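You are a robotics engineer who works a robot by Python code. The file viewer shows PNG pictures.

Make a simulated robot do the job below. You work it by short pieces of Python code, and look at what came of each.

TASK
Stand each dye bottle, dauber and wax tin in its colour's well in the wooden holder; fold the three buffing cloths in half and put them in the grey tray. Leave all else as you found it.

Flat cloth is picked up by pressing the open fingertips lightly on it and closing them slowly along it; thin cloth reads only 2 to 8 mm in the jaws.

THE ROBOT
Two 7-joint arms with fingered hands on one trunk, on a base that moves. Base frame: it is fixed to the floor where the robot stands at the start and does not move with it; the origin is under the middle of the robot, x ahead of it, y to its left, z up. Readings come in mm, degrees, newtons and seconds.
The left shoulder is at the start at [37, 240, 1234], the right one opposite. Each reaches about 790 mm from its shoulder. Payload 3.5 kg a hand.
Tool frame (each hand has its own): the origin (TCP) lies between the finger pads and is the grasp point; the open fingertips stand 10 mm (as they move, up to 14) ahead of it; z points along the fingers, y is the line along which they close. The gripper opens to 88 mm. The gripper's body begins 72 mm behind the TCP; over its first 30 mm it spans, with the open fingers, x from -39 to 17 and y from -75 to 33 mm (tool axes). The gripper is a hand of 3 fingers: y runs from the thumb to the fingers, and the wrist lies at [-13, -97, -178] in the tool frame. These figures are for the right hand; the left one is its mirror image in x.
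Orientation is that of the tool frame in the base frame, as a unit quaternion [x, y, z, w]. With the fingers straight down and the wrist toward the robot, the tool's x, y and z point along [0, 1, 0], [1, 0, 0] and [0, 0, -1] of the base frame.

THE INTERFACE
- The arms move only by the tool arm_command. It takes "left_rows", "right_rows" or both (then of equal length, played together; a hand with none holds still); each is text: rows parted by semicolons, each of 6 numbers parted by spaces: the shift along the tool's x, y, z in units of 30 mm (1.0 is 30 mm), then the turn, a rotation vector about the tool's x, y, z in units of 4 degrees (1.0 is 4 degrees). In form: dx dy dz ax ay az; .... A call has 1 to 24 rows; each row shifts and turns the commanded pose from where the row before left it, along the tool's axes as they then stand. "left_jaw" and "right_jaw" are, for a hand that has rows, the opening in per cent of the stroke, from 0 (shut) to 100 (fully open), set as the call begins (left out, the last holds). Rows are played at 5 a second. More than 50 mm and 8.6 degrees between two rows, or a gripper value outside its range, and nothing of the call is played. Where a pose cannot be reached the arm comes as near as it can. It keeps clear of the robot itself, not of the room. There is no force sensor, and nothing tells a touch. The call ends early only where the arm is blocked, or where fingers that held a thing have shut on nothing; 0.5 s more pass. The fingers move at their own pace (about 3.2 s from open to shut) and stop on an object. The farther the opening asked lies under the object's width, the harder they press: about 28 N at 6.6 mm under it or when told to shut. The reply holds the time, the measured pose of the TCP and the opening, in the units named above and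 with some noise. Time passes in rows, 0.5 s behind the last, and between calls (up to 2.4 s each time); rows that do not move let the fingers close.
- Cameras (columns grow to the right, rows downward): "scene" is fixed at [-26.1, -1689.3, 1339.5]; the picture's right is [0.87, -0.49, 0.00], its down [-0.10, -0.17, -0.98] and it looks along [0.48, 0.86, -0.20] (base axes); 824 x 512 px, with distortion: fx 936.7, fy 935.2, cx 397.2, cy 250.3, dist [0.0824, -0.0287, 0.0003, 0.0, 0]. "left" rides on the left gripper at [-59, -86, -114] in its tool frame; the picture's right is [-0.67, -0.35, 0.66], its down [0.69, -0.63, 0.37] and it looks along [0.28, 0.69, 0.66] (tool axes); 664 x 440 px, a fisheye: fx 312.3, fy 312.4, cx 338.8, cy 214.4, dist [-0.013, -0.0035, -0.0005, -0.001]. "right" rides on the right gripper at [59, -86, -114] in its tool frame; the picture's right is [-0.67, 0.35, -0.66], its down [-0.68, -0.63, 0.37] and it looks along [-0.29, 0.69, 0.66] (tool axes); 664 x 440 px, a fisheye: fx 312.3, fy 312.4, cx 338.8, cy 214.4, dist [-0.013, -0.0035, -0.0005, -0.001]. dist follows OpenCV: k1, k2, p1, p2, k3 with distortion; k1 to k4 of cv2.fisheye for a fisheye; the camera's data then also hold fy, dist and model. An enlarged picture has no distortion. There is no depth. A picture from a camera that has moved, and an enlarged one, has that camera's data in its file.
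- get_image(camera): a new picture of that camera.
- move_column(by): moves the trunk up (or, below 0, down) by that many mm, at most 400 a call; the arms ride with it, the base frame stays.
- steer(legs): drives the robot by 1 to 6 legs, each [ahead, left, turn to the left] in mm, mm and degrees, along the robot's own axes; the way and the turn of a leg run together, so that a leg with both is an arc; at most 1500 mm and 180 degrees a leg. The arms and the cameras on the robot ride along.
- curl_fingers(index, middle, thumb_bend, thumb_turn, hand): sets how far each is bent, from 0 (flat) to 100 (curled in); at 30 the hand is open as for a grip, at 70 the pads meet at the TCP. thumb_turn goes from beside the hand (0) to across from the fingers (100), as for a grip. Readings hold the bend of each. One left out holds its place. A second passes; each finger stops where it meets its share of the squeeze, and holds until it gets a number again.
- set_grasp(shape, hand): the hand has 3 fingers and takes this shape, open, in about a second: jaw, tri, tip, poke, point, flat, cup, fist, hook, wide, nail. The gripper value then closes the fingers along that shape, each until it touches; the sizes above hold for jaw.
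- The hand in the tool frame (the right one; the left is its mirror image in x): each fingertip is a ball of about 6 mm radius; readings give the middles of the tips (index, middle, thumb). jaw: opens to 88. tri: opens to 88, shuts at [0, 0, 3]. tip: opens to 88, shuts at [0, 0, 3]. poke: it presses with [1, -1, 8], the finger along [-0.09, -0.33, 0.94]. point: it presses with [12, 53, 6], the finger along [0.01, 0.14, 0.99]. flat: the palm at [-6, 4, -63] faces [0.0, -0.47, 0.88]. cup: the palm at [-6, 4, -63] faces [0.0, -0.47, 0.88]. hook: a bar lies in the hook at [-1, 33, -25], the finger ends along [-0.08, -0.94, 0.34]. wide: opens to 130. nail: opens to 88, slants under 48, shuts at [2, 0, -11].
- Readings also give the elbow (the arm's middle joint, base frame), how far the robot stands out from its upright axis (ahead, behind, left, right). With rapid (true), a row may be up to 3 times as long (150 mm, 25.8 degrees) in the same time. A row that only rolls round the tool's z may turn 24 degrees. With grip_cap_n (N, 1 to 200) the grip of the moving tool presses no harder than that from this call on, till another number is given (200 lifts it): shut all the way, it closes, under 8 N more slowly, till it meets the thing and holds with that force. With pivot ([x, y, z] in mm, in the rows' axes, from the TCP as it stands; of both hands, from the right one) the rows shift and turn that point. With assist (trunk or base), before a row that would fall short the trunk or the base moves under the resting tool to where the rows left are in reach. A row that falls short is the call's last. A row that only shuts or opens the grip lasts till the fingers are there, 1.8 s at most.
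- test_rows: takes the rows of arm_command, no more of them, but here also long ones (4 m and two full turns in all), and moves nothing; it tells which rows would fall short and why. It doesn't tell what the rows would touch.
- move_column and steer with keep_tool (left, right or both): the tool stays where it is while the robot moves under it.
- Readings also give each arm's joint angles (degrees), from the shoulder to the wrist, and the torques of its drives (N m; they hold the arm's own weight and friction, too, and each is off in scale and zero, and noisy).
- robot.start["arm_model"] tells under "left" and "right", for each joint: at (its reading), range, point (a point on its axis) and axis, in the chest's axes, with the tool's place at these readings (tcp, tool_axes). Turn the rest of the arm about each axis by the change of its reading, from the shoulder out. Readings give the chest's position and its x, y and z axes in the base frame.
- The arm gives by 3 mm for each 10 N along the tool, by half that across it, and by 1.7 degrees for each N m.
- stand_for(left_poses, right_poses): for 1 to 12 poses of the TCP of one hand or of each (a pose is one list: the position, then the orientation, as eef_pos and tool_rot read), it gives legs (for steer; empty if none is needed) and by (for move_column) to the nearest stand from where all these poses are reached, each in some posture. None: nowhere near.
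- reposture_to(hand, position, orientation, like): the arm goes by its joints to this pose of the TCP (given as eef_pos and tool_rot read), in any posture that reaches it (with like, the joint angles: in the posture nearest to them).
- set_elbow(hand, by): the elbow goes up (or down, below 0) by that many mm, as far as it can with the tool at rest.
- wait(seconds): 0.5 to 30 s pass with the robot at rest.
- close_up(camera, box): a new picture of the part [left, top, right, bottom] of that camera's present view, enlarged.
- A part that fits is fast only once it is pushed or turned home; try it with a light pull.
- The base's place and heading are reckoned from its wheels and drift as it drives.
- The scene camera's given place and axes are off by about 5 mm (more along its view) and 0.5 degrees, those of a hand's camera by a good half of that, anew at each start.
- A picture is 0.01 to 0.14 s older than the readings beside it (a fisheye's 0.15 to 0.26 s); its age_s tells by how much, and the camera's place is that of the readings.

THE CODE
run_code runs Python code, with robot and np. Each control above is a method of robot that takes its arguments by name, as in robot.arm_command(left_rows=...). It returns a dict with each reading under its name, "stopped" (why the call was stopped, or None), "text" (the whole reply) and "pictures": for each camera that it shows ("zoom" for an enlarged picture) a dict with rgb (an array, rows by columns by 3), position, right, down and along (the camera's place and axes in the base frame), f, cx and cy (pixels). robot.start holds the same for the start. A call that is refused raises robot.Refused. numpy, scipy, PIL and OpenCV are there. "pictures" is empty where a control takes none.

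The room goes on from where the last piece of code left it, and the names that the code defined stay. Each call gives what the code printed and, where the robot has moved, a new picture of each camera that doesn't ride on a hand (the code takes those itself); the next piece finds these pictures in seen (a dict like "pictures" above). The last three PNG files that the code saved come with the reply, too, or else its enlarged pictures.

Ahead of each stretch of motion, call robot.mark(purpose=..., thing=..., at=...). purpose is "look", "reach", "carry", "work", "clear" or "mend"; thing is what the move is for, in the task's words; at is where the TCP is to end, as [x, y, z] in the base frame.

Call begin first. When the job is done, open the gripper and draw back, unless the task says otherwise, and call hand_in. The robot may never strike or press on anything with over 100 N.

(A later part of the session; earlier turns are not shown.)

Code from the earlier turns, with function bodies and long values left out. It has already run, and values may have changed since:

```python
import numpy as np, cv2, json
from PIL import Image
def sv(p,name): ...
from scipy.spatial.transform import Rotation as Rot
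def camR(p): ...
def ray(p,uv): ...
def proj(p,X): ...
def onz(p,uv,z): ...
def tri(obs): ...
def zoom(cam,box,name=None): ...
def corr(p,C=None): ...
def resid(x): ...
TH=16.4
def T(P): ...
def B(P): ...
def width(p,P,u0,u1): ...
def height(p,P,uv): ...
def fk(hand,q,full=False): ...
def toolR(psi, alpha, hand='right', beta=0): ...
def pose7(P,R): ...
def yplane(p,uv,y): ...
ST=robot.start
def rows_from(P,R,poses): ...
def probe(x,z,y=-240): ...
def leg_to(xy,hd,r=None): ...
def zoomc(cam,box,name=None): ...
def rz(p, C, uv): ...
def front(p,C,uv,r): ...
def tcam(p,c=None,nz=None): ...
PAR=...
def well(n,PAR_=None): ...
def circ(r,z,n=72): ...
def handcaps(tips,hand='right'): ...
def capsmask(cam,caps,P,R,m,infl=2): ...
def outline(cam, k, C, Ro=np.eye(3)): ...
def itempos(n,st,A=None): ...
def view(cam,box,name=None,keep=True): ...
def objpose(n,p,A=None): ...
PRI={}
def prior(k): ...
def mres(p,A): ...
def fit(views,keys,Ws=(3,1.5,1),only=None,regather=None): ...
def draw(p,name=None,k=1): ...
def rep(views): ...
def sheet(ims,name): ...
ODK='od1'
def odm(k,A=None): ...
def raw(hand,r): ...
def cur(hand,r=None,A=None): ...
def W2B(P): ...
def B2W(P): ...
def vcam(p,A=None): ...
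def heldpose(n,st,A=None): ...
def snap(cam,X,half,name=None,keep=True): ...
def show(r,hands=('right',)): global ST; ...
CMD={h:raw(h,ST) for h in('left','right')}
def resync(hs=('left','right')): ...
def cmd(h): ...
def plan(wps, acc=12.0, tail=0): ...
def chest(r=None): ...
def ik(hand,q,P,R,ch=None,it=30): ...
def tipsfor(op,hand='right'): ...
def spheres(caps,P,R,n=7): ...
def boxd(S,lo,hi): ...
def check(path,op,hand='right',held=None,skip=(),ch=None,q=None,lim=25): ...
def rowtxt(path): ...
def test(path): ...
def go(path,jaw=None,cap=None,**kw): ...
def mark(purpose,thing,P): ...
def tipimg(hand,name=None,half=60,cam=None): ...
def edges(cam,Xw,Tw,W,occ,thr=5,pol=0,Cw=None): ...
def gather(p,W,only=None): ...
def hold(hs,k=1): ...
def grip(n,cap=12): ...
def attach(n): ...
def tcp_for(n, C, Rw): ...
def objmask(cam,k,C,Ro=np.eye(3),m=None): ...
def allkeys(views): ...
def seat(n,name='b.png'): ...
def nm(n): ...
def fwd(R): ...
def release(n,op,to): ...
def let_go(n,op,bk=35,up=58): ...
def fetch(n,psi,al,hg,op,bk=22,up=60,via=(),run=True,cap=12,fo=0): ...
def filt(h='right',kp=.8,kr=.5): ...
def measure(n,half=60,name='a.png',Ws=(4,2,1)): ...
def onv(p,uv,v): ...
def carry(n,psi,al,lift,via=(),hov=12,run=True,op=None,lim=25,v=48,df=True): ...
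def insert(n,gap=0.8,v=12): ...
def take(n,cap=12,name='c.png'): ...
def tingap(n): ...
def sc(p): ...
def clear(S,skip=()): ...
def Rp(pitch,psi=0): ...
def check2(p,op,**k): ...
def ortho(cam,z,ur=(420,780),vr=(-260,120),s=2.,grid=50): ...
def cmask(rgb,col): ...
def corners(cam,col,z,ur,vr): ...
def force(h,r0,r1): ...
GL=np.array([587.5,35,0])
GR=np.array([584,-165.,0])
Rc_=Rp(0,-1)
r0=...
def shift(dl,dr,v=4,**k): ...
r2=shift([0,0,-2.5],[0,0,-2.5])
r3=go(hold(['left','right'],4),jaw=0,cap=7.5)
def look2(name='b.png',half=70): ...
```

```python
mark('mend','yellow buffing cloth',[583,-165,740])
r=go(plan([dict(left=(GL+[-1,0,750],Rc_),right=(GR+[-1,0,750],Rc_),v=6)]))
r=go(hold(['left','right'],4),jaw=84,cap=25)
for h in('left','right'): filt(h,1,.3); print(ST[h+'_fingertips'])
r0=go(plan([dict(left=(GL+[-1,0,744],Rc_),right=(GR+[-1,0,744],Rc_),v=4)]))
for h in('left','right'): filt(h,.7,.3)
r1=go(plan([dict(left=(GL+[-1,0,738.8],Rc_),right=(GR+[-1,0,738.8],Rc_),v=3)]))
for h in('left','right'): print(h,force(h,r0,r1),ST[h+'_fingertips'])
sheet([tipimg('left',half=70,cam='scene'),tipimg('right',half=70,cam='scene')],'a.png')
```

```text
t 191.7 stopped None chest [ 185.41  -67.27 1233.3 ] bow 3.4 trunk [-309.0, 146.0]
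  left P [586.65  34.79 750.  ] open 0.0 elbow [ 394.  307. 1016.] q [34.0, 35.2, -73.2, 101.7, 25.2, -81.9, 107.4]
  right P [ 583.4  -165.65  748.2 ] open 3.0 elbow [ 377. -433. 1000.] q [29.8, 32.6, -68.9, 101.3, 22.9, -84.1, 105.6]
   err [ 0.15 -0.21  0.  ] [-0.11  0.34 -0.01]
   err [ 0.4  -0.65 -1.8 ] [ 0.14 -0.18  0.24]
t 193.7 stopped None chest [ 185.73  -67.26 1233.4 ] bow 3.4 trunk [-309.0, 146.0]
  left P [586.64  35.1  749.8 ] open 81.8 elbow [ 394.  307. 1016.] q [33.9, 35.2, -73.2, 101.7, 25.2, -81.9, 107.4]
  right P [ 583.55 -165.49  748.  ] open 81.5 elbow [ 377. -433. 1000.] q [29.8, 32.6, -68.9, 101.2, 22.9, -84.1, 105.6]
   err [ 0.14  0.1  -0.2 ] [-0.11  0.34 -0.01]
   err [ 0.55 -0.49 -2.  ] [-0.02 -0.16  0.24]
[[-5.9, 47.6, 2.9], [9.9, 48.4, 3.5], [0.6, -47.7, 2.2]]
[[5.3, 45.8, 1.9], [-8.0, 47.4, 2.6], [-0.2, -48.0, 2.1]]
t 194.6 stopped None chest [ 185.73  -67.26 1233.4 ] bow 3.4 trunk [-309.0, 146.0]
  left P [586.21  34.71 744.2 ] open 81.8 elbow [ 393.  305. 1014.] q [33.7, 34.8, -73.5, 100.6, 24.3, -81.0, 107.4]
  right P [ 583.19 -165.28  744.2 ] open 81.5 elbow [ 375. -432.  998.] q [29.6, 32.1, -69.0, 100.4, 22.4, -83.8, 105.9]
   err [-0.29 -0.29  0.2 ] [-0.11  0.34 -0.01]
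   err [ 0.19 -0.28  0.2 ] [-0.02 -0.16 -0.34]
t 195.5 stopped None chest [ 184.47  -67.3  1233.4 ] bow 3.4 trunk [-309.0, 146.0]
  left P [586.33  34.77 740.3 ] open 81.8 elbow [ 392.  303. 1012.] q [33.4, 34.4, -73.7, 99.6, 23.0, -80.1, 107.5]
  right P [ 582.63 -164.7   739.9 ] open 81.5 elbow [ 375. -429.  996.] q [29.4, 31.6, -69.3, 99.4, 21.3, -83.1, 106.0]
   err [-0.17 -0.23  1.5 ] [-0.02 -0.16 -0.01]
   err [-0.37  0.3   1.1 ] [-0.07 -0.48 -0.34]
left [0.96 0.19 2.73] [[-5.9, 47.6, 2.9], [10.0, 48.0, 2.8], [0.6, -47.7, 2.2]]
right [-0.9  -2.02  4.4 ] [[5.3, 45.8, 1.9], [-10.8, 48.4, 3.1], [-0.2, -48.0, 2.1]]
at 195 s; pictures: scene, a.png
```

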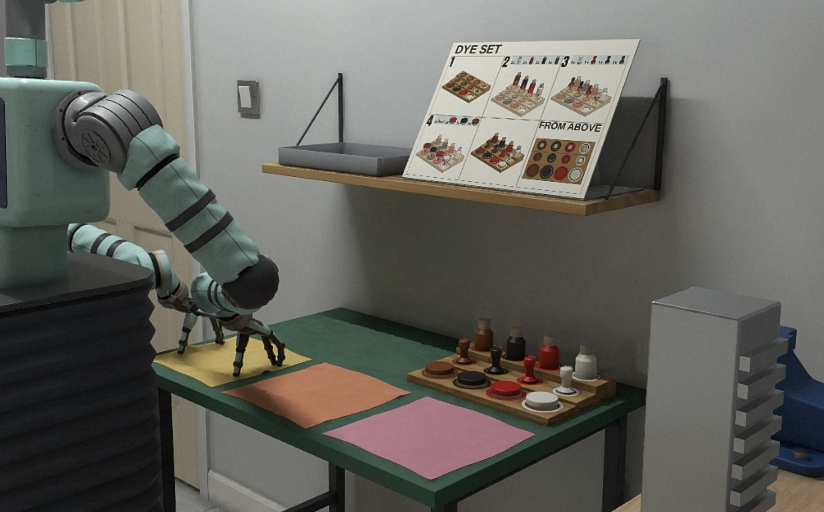

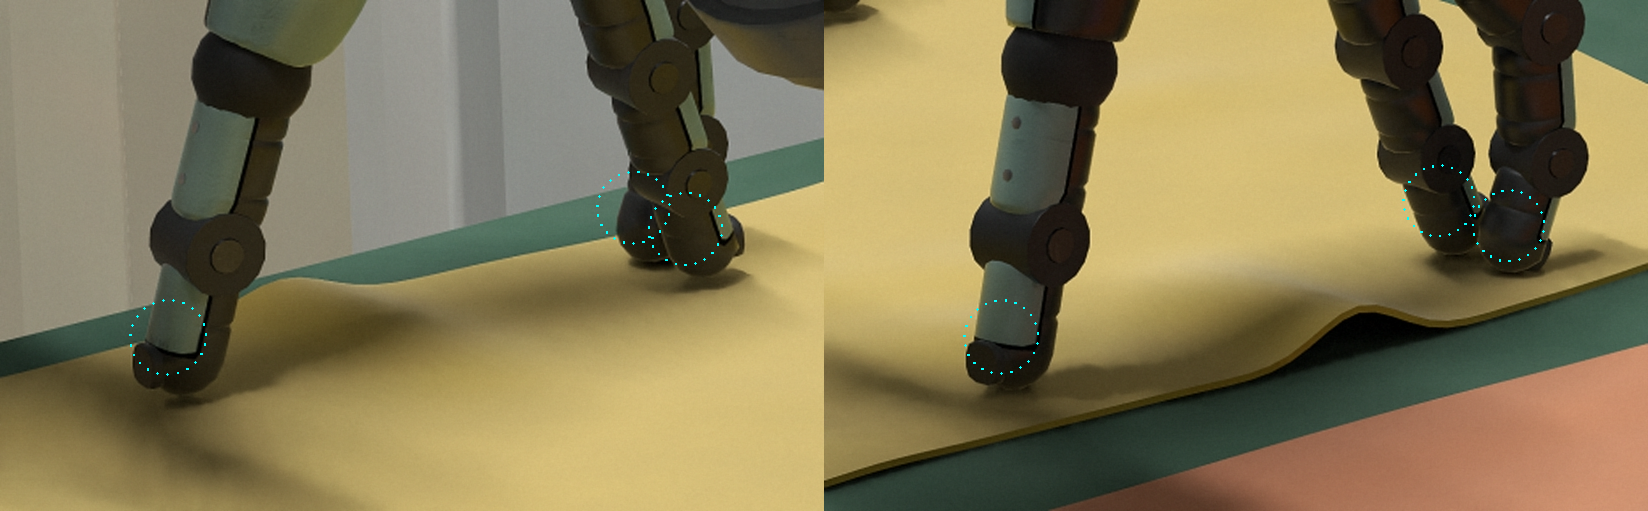

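```python
Rc_=Rp(1.0,-1)
r1=go(plan([dict(left=(GL+[-1,0,738.2],Rc_),right=(GR+[-1,0,738.4],Rc_),v=3)]))
for h in('left','right'): print(h,force(h,r0,r1),ST[h+'_fingertips'])
mark('work','yellow buffing cloth',[583,-165,740])
r2=go(hold(['left','right'],1),jaw=58)
for h in('left','right'): print(h,force(h,r0,r2),ST[h+'_fingertips'])
sheet([tipimg('left',half=70,cam='scene'),tipimg('right',half=70,cam='scene')],'a.png'); zoomc('scene',[140,290,340,410],'c.png');
```

```text
t 196.4 stopped None chest [ 184.88  -67.32 1233.4 ] bow 3.4 trunk [-309.0, 146.0]
  left P [586.95  35.11 739.7 ] open 81.8 elbow [ 390.  304. 1011.] q [33.0, 34.3, -73.8, 99.6, 21.6, -80.1, 108.0]
  right P [ 582.77 -164.94  739.5 ] open 81.2 elbow [ 373. -430.  996.] q [29.1, 31.8, -69.5, 99.5, 20.1, -82.5, 106.3]
   err [0.45 0.11 1.5 ] [ 0.1  -0.08  0.08]
   err [-0.23  0.06  1.1 ] [ 0.26 -0.1  -0.08]
left [ 1.3 -0.6  1. ] [[-5.9, 47.6, 2.9], [9.0, 48.6, 3.2], [0.6, -47.7, 2.2]]
right [ 1.23 -0.65  2.8 ] [[5.3, 45.8, 1.9], [-9.2, 48.3, 3.2], [0.5, -49.5, 1.5]]
t 198.2 stopped stopped in row 1 (right hand): the held thing left the tool; the commanded pose is now the measured one chest [ 185.58  -67.42 1233.3 ] bow 3.4 trunk [-309.0, 146.0]
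  left P [588.64  34.83 740.  ] open 20.8 elbow [ 391.  303. 1011.] q [33.1, 34.3, -73.7, 99.5, 21.6, -80.1, 107.9]
  right P [ 584.31 -164.67  740.7 ] open 64.0 elbow [ 374. -429.  996.] q [29.2, 31.6, -69.3, 99.6, 20.2, -83.1, 106.1]
   err [ 2.14 -0.17  1.8 ] [ 0.08 -0.24 -0.01]
   err [1.31 0.33 2.3 ] [-0.18 -0.28 -0.09]
!! t: 198.2
left_eef_pos: [558.2, 201.7, 740.0]
left_tool_rot: [0.607, 0.795, 0.009, 0.006]
left_opening: 20.8
left_shape: jaw
left_bend: [63.0, 60.0, 62.0, 100.0]
left_fingertips: [[-4.4, 14.4, 2.9], [8.8, 16.7, 2.7], [-1.7, -11.9, 1.2]]
left_joint angles: [33.1, 34.3, -73.7, 99.5, 21.6, -80.1, 107.9]
left_joint torques: [7.86, 2.85, 3.17, 1.33, 0.15, 0.12, -0.08]
left_elbow: [293.0, 404.0, 1011.0]
right_eef_pos: [610.0, 9.0, 740.7]
right_tool_rot: [0.607, 0.794, 0.008, 0.008]
right_opening: 64.0
right_shape: jaw
right_bend: [43.0, 43.0, 38.0, 99.0]
right_fingertips: [[5.5, 35.8, 2.8], [-8.9, 36.3, 4.0], [0.1, -45.9, 1.1]]
right_joint angles: [29.2, 31.6, -69.3, 99.6, 20.2, -83.1, 106.1]
right_joint torques: [7.31, 2.67, 2.95, 4.14, -0.5, -0.12, 0.02]
right_elbow: [482.0, -304.0, 996.0]
left joints allow a turn about the tool's z of: [340.0, -80.0]
right joints allow a turn about the tool's z of: [70.0, -340.0]
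trunk travel left (down, up): [-309.0, 146.0]
robot x, y, heading: [212.5, -7.6, 16.2]
stands out: [450.0, 250.0, 430.0, 430.0]
chest position: [200.0, -9.5, 1233.3]
chest axes: [[0.9585, 0.2789, -0.0597], [-0.2794, 0.9602, 0.0001], [0.0574, 0.0166, 0.9982]]
stopped in row 1 (right hand): the held thing left the tool; the commanded pose is now the measured one
Traceback (most recent call last):
  File "code63", line 6, in <module>
    r2=go(hold(['left','right'],1),jaw=58)
  File "code19", line 92, in go
    if r['stopped'] or 'short' in r['text']: print('!!',r['text']); resync(tuple(p)); raise RuntimeError('stopped')
                                                                                      ^^^^^^^^^^^^^^^^^^^^^^^^^^^^^
RuntimeError: stopped
at 199 s; pictures: scene
```

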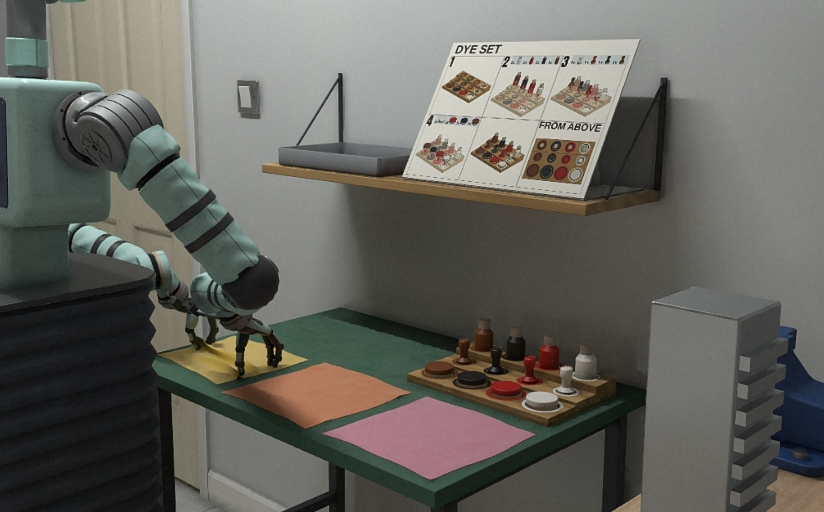

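```python
r=robot.get_image(camera='scene'); print(r['text'])
look2(); sheet([tipimg('left',half=70,cam='scene'),tipimg('right',half=70,cam='scene')],'a.png'); zoomc('scene',[140,290,340,410],'c.png');
```

```text
taken
at 199 s; pictures: b.png, a.png, c.png
```

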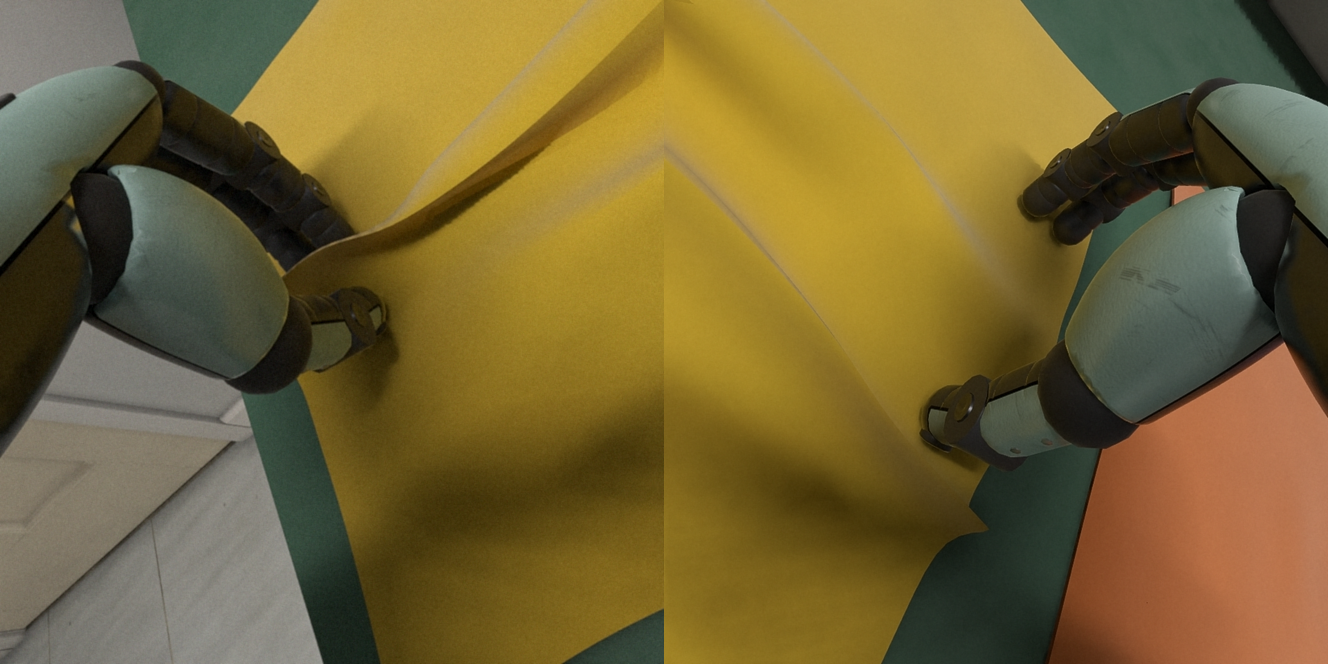

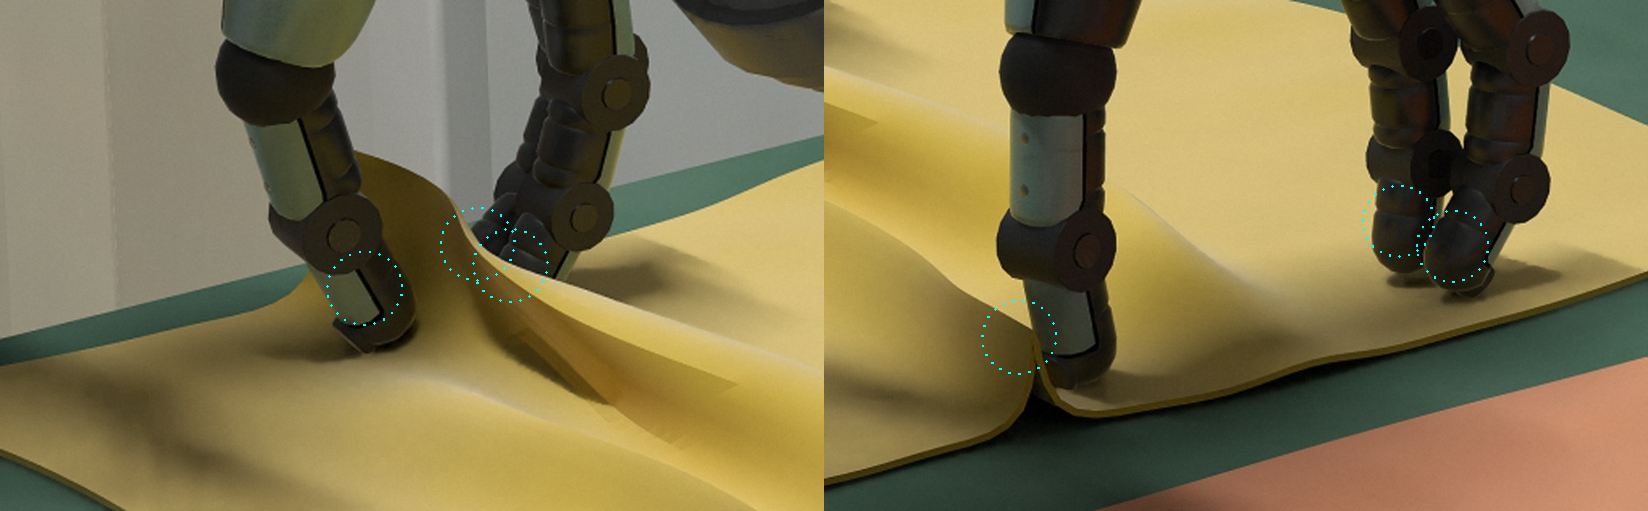

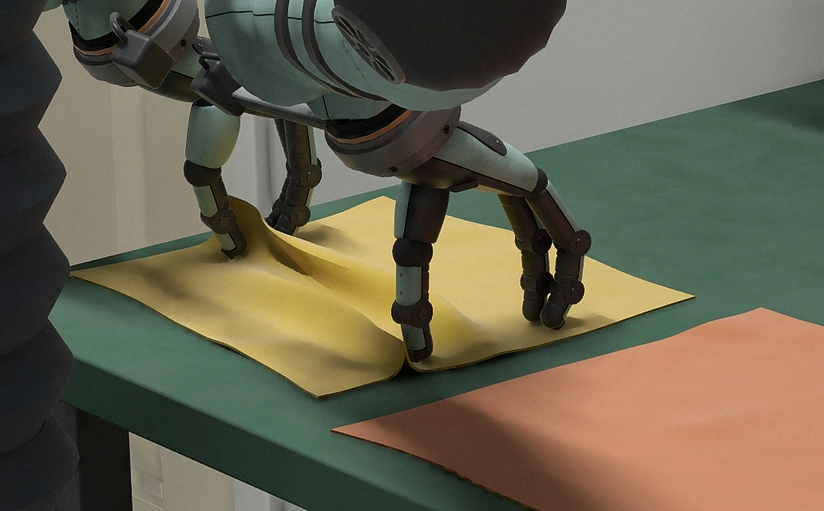

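```python
def go2(path,**k):
    try: return go(path,**k)
    except RuntimeError: return ST
_go=go
def go(path,jaw=None,cap=None,soft=False,**kw):
    n=len(next(iter(path.values()))); k=int(np.ceil(n/24)); cuts=np.linspace(0,n,k+1).astype(int)
    for a,b in zip(cuts[:-1],cuts[1:]):
        p={h:v[a:b] for h,v in path.items()}; args=rowtxt(p)
        if jaw is not None and a==0:
            for h in p:
                j=jaw.get(h) if isinstance(jaw,dict) else jaw
                if j is not None: args[h+'_jaw']=float(np.clip(j/88*100,0,100))
        if cap is not None and a==0: args['grip_cap_n']=cap
        r=robot.arm_command(**args,**kw); Rz,t=odm(ODK)
        for h in p: CMD[h]=(Rz.T@(p[h][-1][0]-t),Rz.T@p[h][-1][1])
        show(r,tuple(p))
        for h in p:
            P,R=cur(h); Pc,Rc=cmd(h); print('   err',P-Pc,np.degrees(Rot.from_matrix(R@Rc.T).as_rotvec()),r[h+'_fingertips'])
        if r['stopped'] or 'short' in r['text']:
            print('!!',r['text'].split('\n')[-1]); resync(tuple(p))
            if soft: return r
            raise RuntimeError('stopped')
    return r
pl,pr=cmd('left'),cmd('right')
r=go({'left':[(pl[0]+[0,0,-.2],pl[1])]*14,'right':[(pr[0]+[0,0,-1.0],pr[1])]*14},jaw=0,soft=True)
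for h in('left','right'): print(h,force(h,r0,r))
look2(); sheet([tipimg('left',half=70,cam='scene'),tipimg('right',half=70,cam='scene')],'a.png'); zoomc('scene',[140,290,340,410],'c.png');
```

```text
t 202.2 stopped None chest [ 184.45  -66.99 1233.4 ] bow 3.4 trunk [-309.0, 146.0]
  left P [587.9   35.15 740.7 ] open 5.6 elbow [ 391.  303. 1011.] q [33.2, 34.3, -73.7, 99.6, 21.8, -80.1, 107.8]
  right P [ 584.65 -164.56  741.9 ] open 0.0 elbow [ 374. -429.  996.] q [29.3, 31.7, -69.2, 99.6, 20.3, -83.0, 106.0]
   err [-0.74  0.32  0.9 ] [-0.07  0.09  0.09] [[-5.4, 8.1, 3.4], [8.2, 5.9, 1.3], [-1.7, -3.1, 0.0]]
   err [0.34 0.11 2.2 ] [ 0. -0.  0.] [[5.2, -0.3, 2.2], [-10.3, 0.9, 2.3], [0.0, -10.4, 1.8]]
left [ 0.19 -0.03  3.31]
right [-0.12 -1.88  6.31]
at 203 s; pictures: scene, b.png, a.png, c.png
```

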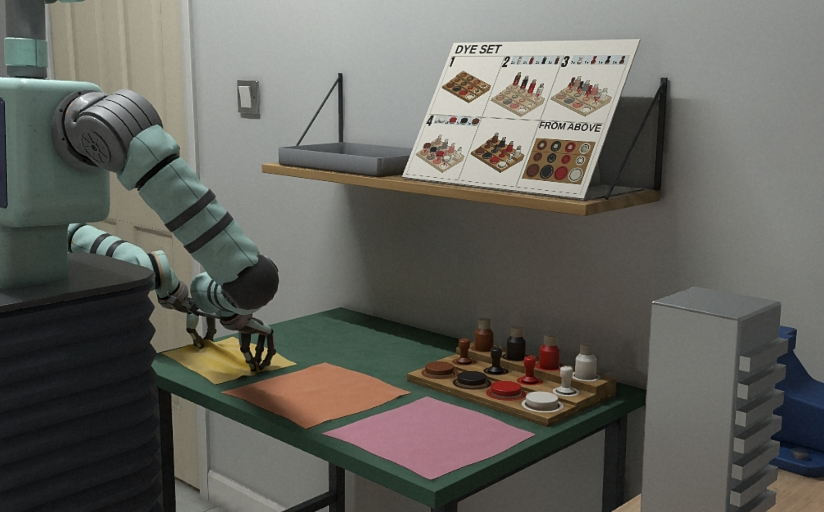

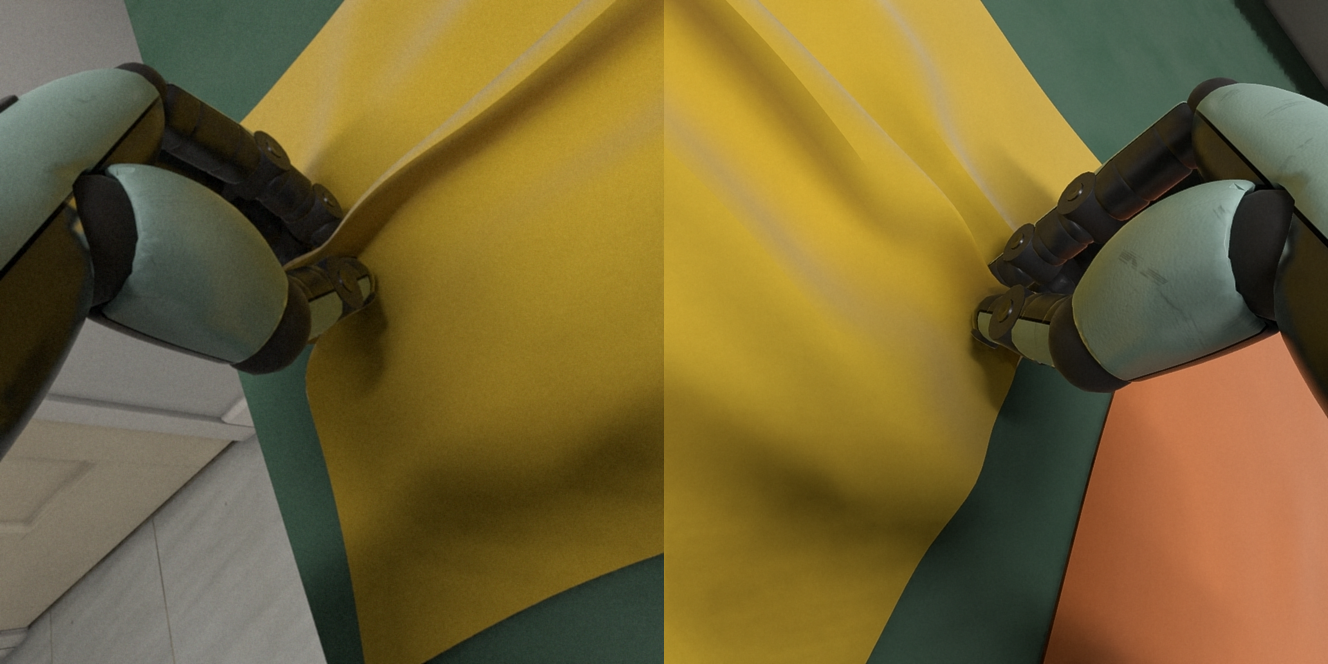

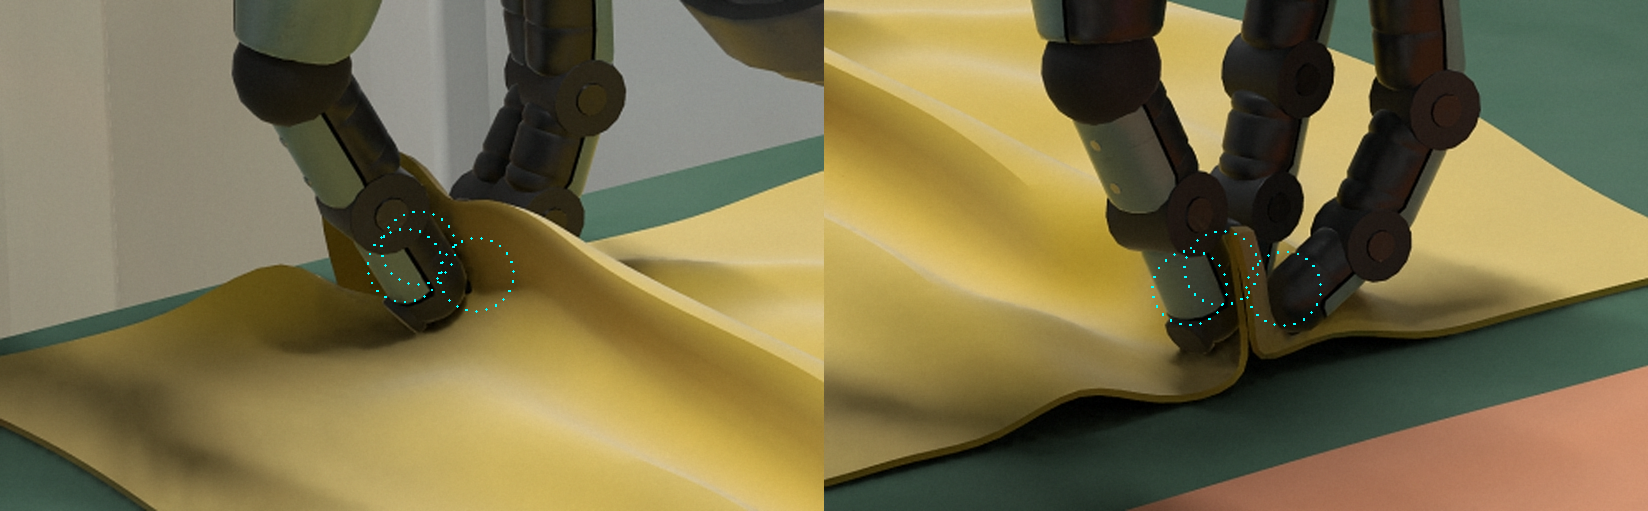

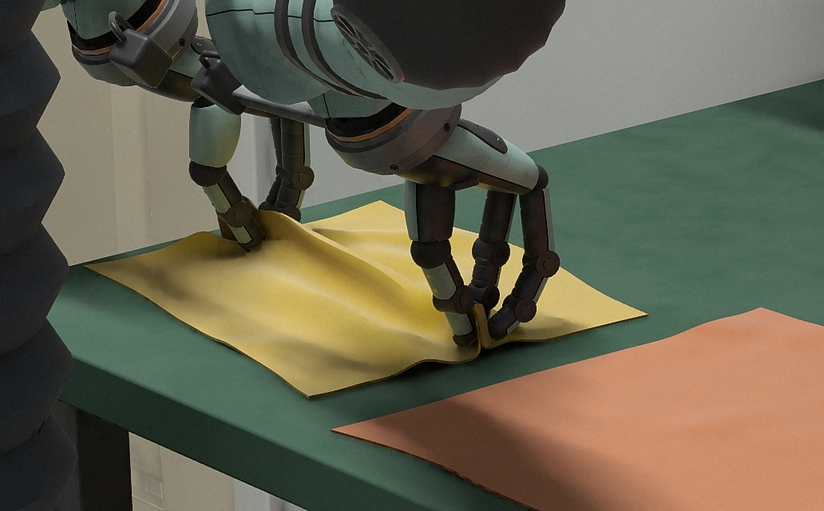

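```python
zc_=view('scene',[140,290,340,410],keep=False)
print([onz(vcam(zc_),uv,730).round() for uv in ((310,396),(648,315),(381,201),(84,264))])
mark('work','yellow buffing cloth',[590,-164,880])
pl,pr=cmd('left'),cmd('right')
p=plan([dict(left=(pl[0]+[0,-1,30],pl[1]),right=(pr[0]+[0,1,30],pr[1]),v=10,b=10),dict(left=(np.array([592,33,880.]),Rp(5,-1)),right=(np.array([589,-163,880.]),Rp(5,-1)),v=18)],acc=6)
if check2(p,2): go(p)
zc_=view('scene',[140,240,360,400],'c.png',keep=False); look2(half=130)
```

```text
[array([ 481., -174.,  730.]), array([ 666., -193.,  730.]), array([688.,  58., 730.]), array([515.,  73., 730.])]
left rows 12 ik err 0.3 elbow z [1012, 1015, 1017, 1018, 1020, 1022, 1025, 1029, 1032, 1035, 1037, 1037] q [  36.   40.  -63.  123.   39. -105.  110.]
   ['hand-table 1 @1']
right rows 12 ik err 0.3 elbow z [996, 998, 999, 1000, 1001, 1003, 1005, 1007, 1008, 1010, 1011, 1011] q [  31.   35.  -57.  122.   37. -109.  107.]
   ['hand-table 1 @1']
TEST every row is in reach
t 205.3 stopped None chest [ 185.73  -67.26 1233.5 ] bow 3.4 trunk [-309.0, 146.0]
  left P [591.41  33.6  879.5 ] open 5.3 elbow [ 405.  325. 1037.] q [35.9, 39.5, -62.5, 123.4, 39.1, -105.8, 110.3]
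  right P [ 588.88 -163.29  880.3 ] open 0.0 elbow [ 382. -443. 1009.] q [30.1, 34.4, -56.7, 123.0, 36.7, -109.5, 106.4]
   err [-0.59  0.6  -0.5 ] [0.09 0.16 0.01] [[-5.8, 8.0, 3.2], [8.2, 5.9, 1.3], [-2.5, -2.7, 0.0]]
   err [-0.12 -0.29  0.3 ] [0.06 0.   0.17] [[4.7, 0.3, 2.5], [-10.4, 0.4, 1.7], [-1.1, -9.3, 2.0]]
at 207 s; pictures: scene, c.png, b.png
```

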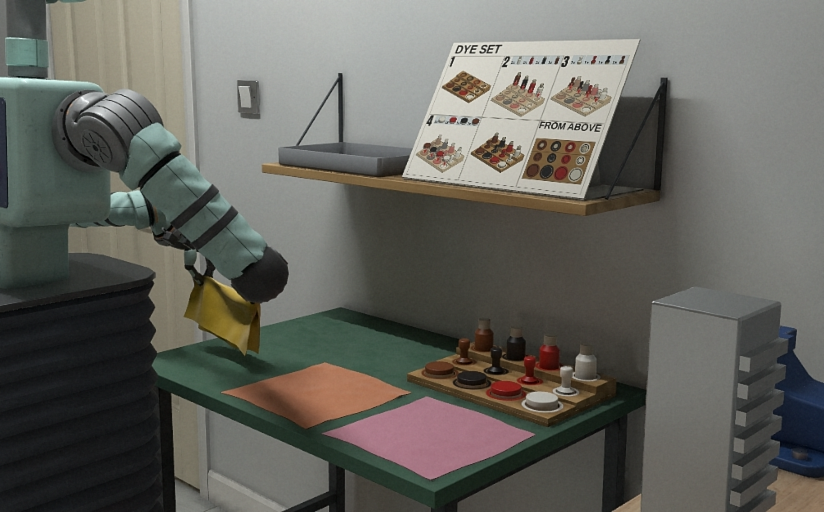

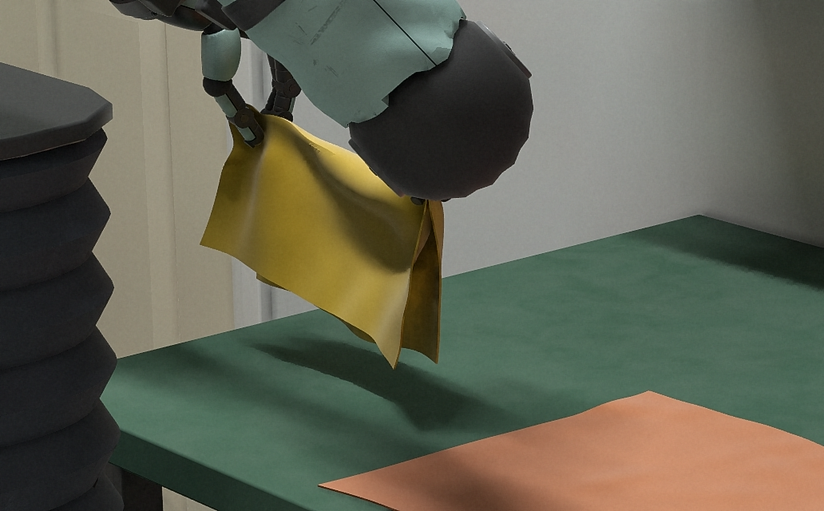

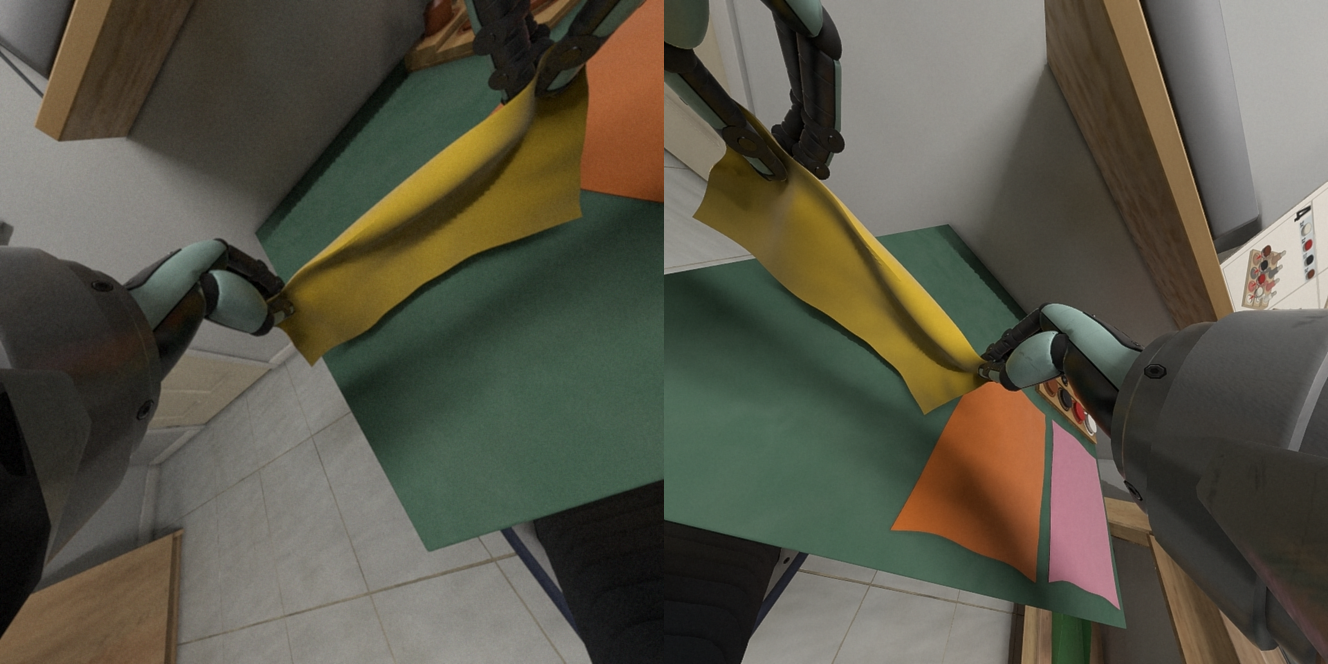

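```python
hl=snap('left',cur('left')[0],130,keep=False); hr=snap('right',cur('right')[0],130,keep=False)
print('near-left',tri([(vcam(zc_),(200,244)),(vcam(hl),(312,365)),(vcam(hr),(28,216))]))
print('near-right',tri([(vcam(zc_),(394,369)),(vcam(hl),(581,217)),(vcam(hr),(260,414))]))
for uv,vs in (((257,277),(65,55,45)),((438,363),(-180,-188,-195))):
    print([onv(zc_,uv,v).round() for v in vs])
z_=view('scene',[170,265,290,365],'c.png',keep=False)
```

```text
near-left (array([572.14,  69.28, 797.88]), [0.9, 1.2, 1.0])
near-right (array([ 552.51, -170.29,  769.16]), [0.0, 0.8, 0.8])
[array([612.,  65., 767.]), array([606.,  55., 770.]), array([599.,  45., 774.])]
[array([ 579., -180.,  769.]), array([ 573., -188.,  772.]), array([ 567., -195.,  775.])]
at 207 s; pictures: c.png
```

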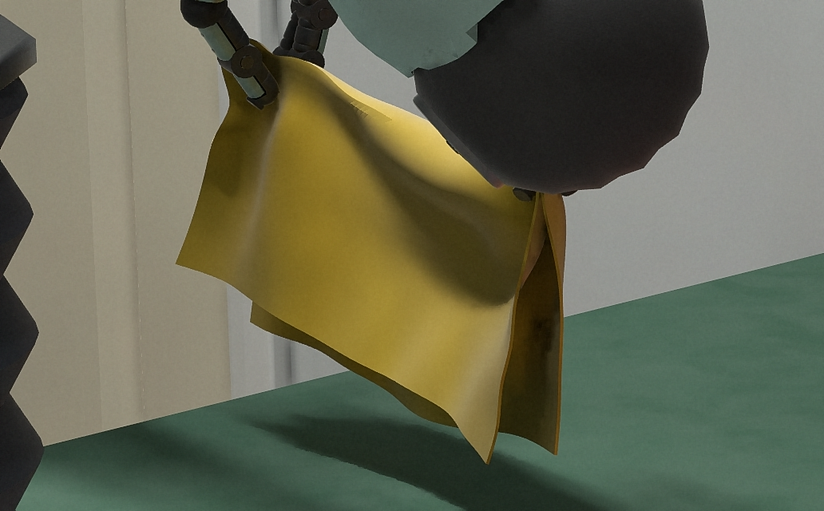

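```python
NOD=[1]
def basepos(): return B2W(list(ST['robot x, y, heading'][:2])+[0])
def drive(u,v,**k):
    global ODK
    lg=leg_to(W2B([u,v,0]),TH-PAR[ODK][2]); lg[2]=0. if abs(lg[2])<.5 else lg[2]; print('leg',np.round(lg,1))
    b0=np.array(ST['robot x, y, heading']); r=robot.steer(legs=[lg],**k); b1=np.array(r['robot x, y, heading'])
    old=ODK; NOD[0]+=1; ODK='od%d'%NOD[0]; PAR[ODK]=PAR[old].copy(); PRI[ODK]=(PAR[ODK].copy(),np.array([8,8,.8]))
    Rz=Rot.from_euler('z',b1[2]-b0[2],degrees=True).as_matrix()
    for h in CMD: CMD[h]=(Rz@(CMD[h][0]-T([b0[0],b0[1],0]))+T([b1[0],b1[1],0]),Rz@CMD[h][1])
    show(r,('left','right')); print('base',basepos(),b1[2],[cur(h)[0]-cmd(h)[0] for h in CMD])
    for h in CMD: filt(h,1,.5)
print(basepos())
mark('carry','yellow buffing cloth',[872,-221,1124])
drive(224,-122)
def two(u,z,pitch,vl=-24,vr=-221,**k): return dict(left=(np.array([u,vl,z],float),Rp(pitch)),right=(np.array([u,vr,z],float),Rp(pitch)),**k)
p=plan([two(670,1080,28,b=80,v=40),two(725,1290,48,b=70,v=40),two(965,1285,42,v=35)],acc=7); check2(p,2,lim=60)
```

```text
[198.11 -69.1    0.  ]
leg [ 25.9 -52.9   0. ]
t 208.6 stopped None chest [ 212.68 -123.68 1233.5 ] bow 3.5 trunk [-309.0, 146.0]
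  left P [618.13 -22.55 879.2 ] open 5.3 elbow [ 430.  270. 1036.] q [35.9, 39.4, -62.5, 123.3, 39.1, -106.0, 110.3]
  right P [ 615.42 -218.97  879.7 ] open 0.0 elbow [ 408. -498. 1009.] q [30.1, 34.4, -56.7, 123.0, 36.6, -109.6, 106.4]
base [ 220.07 -119.8     0.  ] 16.3 [array([ 4.35, -5.54, -0.8 ]), array([ 4.3 , -5.96, -0.3 ])]
left rows 22 ik err 0.3 elbow z [1038, 1040, 1043, 1047, 1053, 1060, 1069, 1080, 1094, 1111, 1130, 1152, 1176, 1194, 1205, 1214, 1222, 1232, 1240, 1247, 1252, 1254] q [ 87.  33. -48.  65.  36. -66.  73.]
   ['hand-wall 50 @22']
right rows 22 ik err 0.3 elbow z [1008, 1010, 1012, 1016, 1021, 1028, 1037, 1048, 1062, 1078, 1098, 1120, 1146, 1168, 1182, 1193, 1204, 1216, 1226, 1235, 1241, 1244] q [ 86.  30. -43.  64.  34. -67.  70.]
   ['hand-wall 50 @22']
TEST every row is in reach
at 210 s; pictures: scene
```

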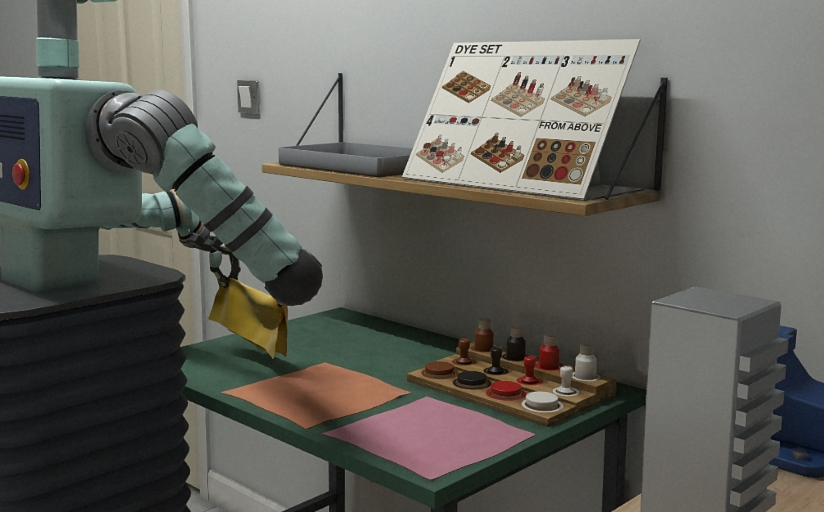

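```python
go(p)
for h in CMD: filt(h)
zt_=view('scene',[230,10,450,200],'c.png',keep=False); cl=view('left',None,keep=False); cr=view('right',None,keep=False)
tl=view('left',[330,120,664,440],keep=False); tr=view('right',[0,120,334,440],keep=False)
sheet([Image.fromarray(cl['rgb']),Image.fromarray(cr['rgb'])],'a.png'); sheet([Image.fromarray(tl['rgb']),Image.fromarray(tr['rgb'])],'b.png')
```

```text
t 216.1 stopped None chest [ 213.85 -121.11 1232.9 ] bow 3.6 trunk [-309.0, 146.0]
  left P [ 965.07  -22.15 1285.3 ] open 1.0 elbow [ 568.  167. 1252.] q [86.9, 32.2, -46.2, 65.7, 35.6, -67.2, 72.7]
  right P [ 964.05 -218.86 1286.6 ] open 0.0 elbow [ 569. -403. 1242.] q [85.2, 29.9, -40.9, 65.5, 33.9, -68.4, 69.4]
   err [0.07 1.85 0.3 ] [ 0.26 -0.24  0.19] [[-5.8, 8.0, 3.2], [10.5, -0.3, 0.4], [-3.1, -2.6, 1.6]]
   err [-0.95  2.14  1.6 ] [ 0.01 -0.02  0.  ] [[4.7, -1.6, 3.2], [-10.3, 1.0, 1.9], [-1.1, -9.3, 2.0]]
at 216 s; pictures: scene, c.png, a.png, b.png
```

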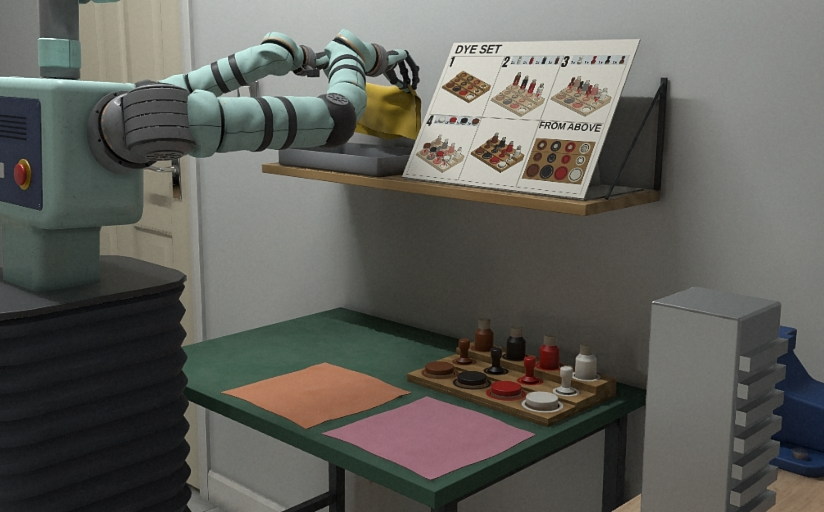

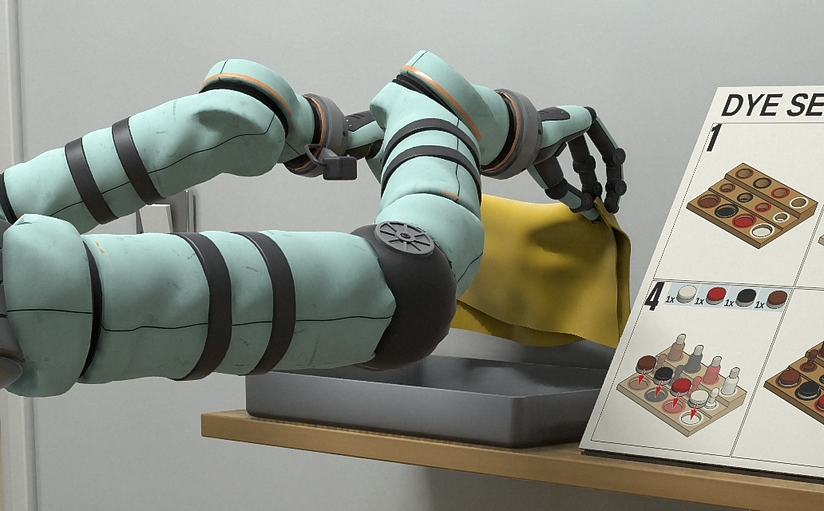

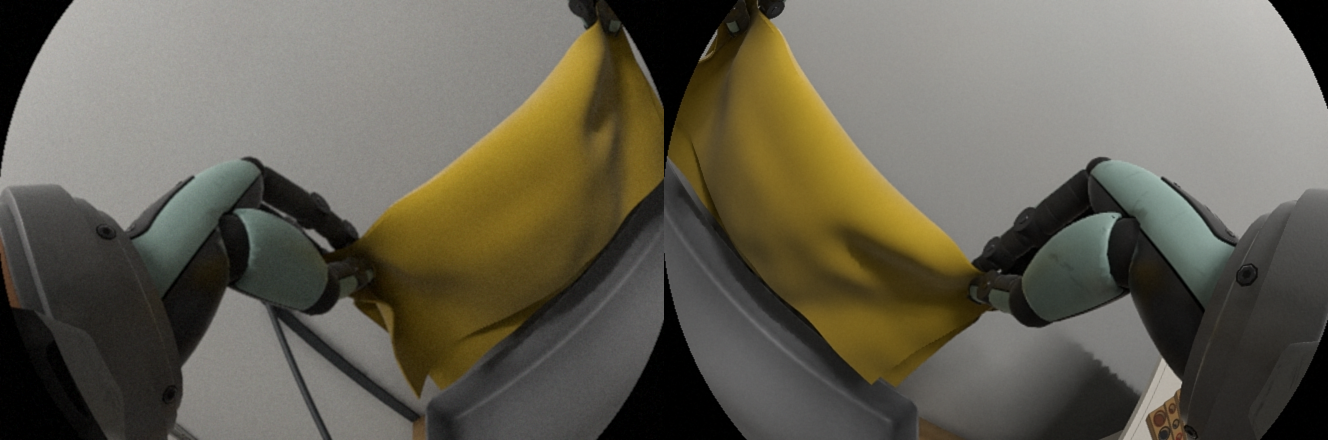

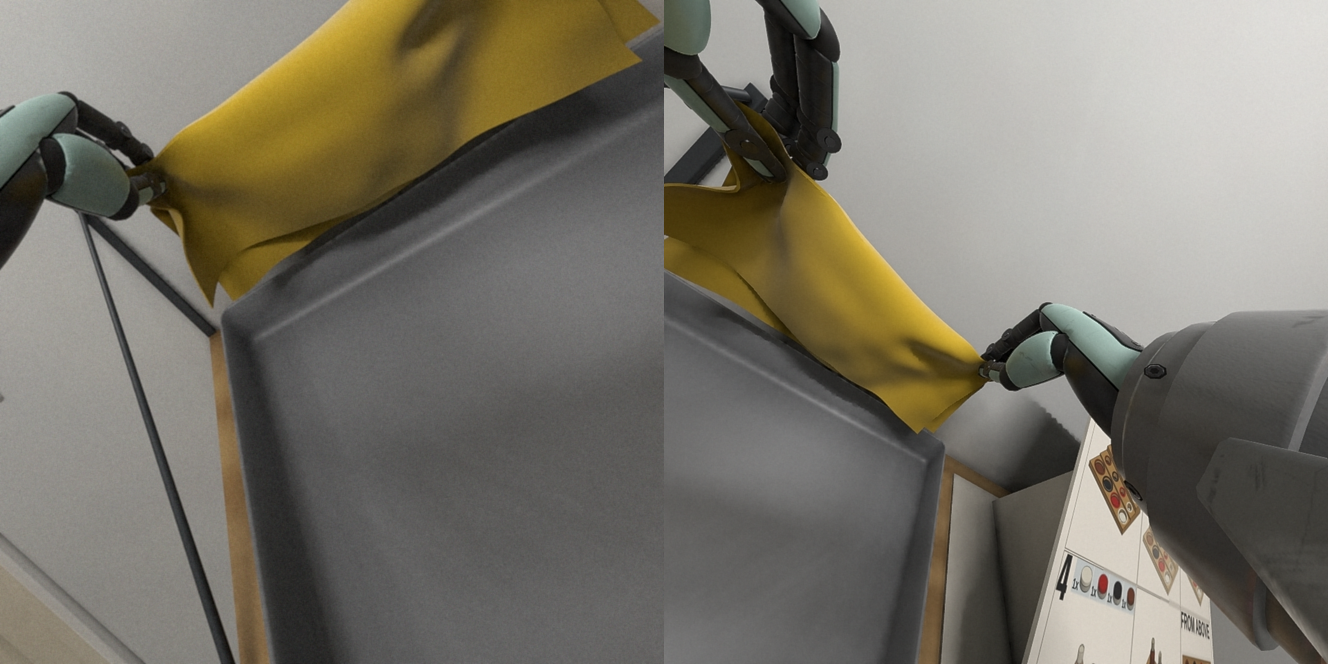

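```python
a,b=vcam(tl),vcam(tr)
print('near-right',tri([(a,(643,62)),(b,(254,433))]),'far-right',tri([(a,(660,25)),(b,(272,432))]))
for z in (1170,1185,1200): print(z,onz(a,(213,308),z),onz(a,(235,302),z))
print('rim BL',onz(a,(222,315),1146),'floor BL',onz(a,(257,342),1110),'rim BR',onz(b,(281,443),1146),'floor BR',onz(b,(262,465),1110))
print('left rim',onz(a,(268,660),1146),'right rim',onz(b,(255,660),1146),'back rim',onz(a,(600,62),1146),onz(a,(300,252),1146),onz(b,(5,272),1146),onz(b,(150,357),1146))
sheet([ortho(c_,1146,(780,1060),(-320,100),s=1.8)[0] for c_ in (a,b)],'a.png')
sheet([tipimg('right',half=60,cam='scene')],'b.png')
t2=view('right',[0,20,200,220],'c.png',keep=False)
```

```text
near-right (array([ 982.93, -230.29, 1168.63]), [1.2, 1.2]) far-right (array([ 989.94, -248.58, 1174.11]), [1.9, 1.9])
1170 [ 993.72   26.76 1170.  ] [ 987.31    5.69 1170.  ]
1185 [ 975.93   15.19 1185.  ] [ 970.19   -3.67 1185.  ]
1200 [ 958.14    3.62 1200.  ] [ 953.07  -13.03 1200.  ]
rim BL [1010.37   36.45 1146.  ] floor BL [1008.1    30.47 1110.  ] rim BR [1017.87 -285.22 1146.  ] floor BR [1010.98 -285.38 1110.  ]
left rim [ 875.4    40.04 1146.  ] right rim [ 880.93 -289.75 1146.  ] back rim [1020.84 -253.69 1146.  ] [1022.36  -50.17 1146.  ] [1015.79   20.97 1146.  ] [1021.92  -95.66 1146.  ]
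at 216 s; pictures: a.png, b.png, c.png
```

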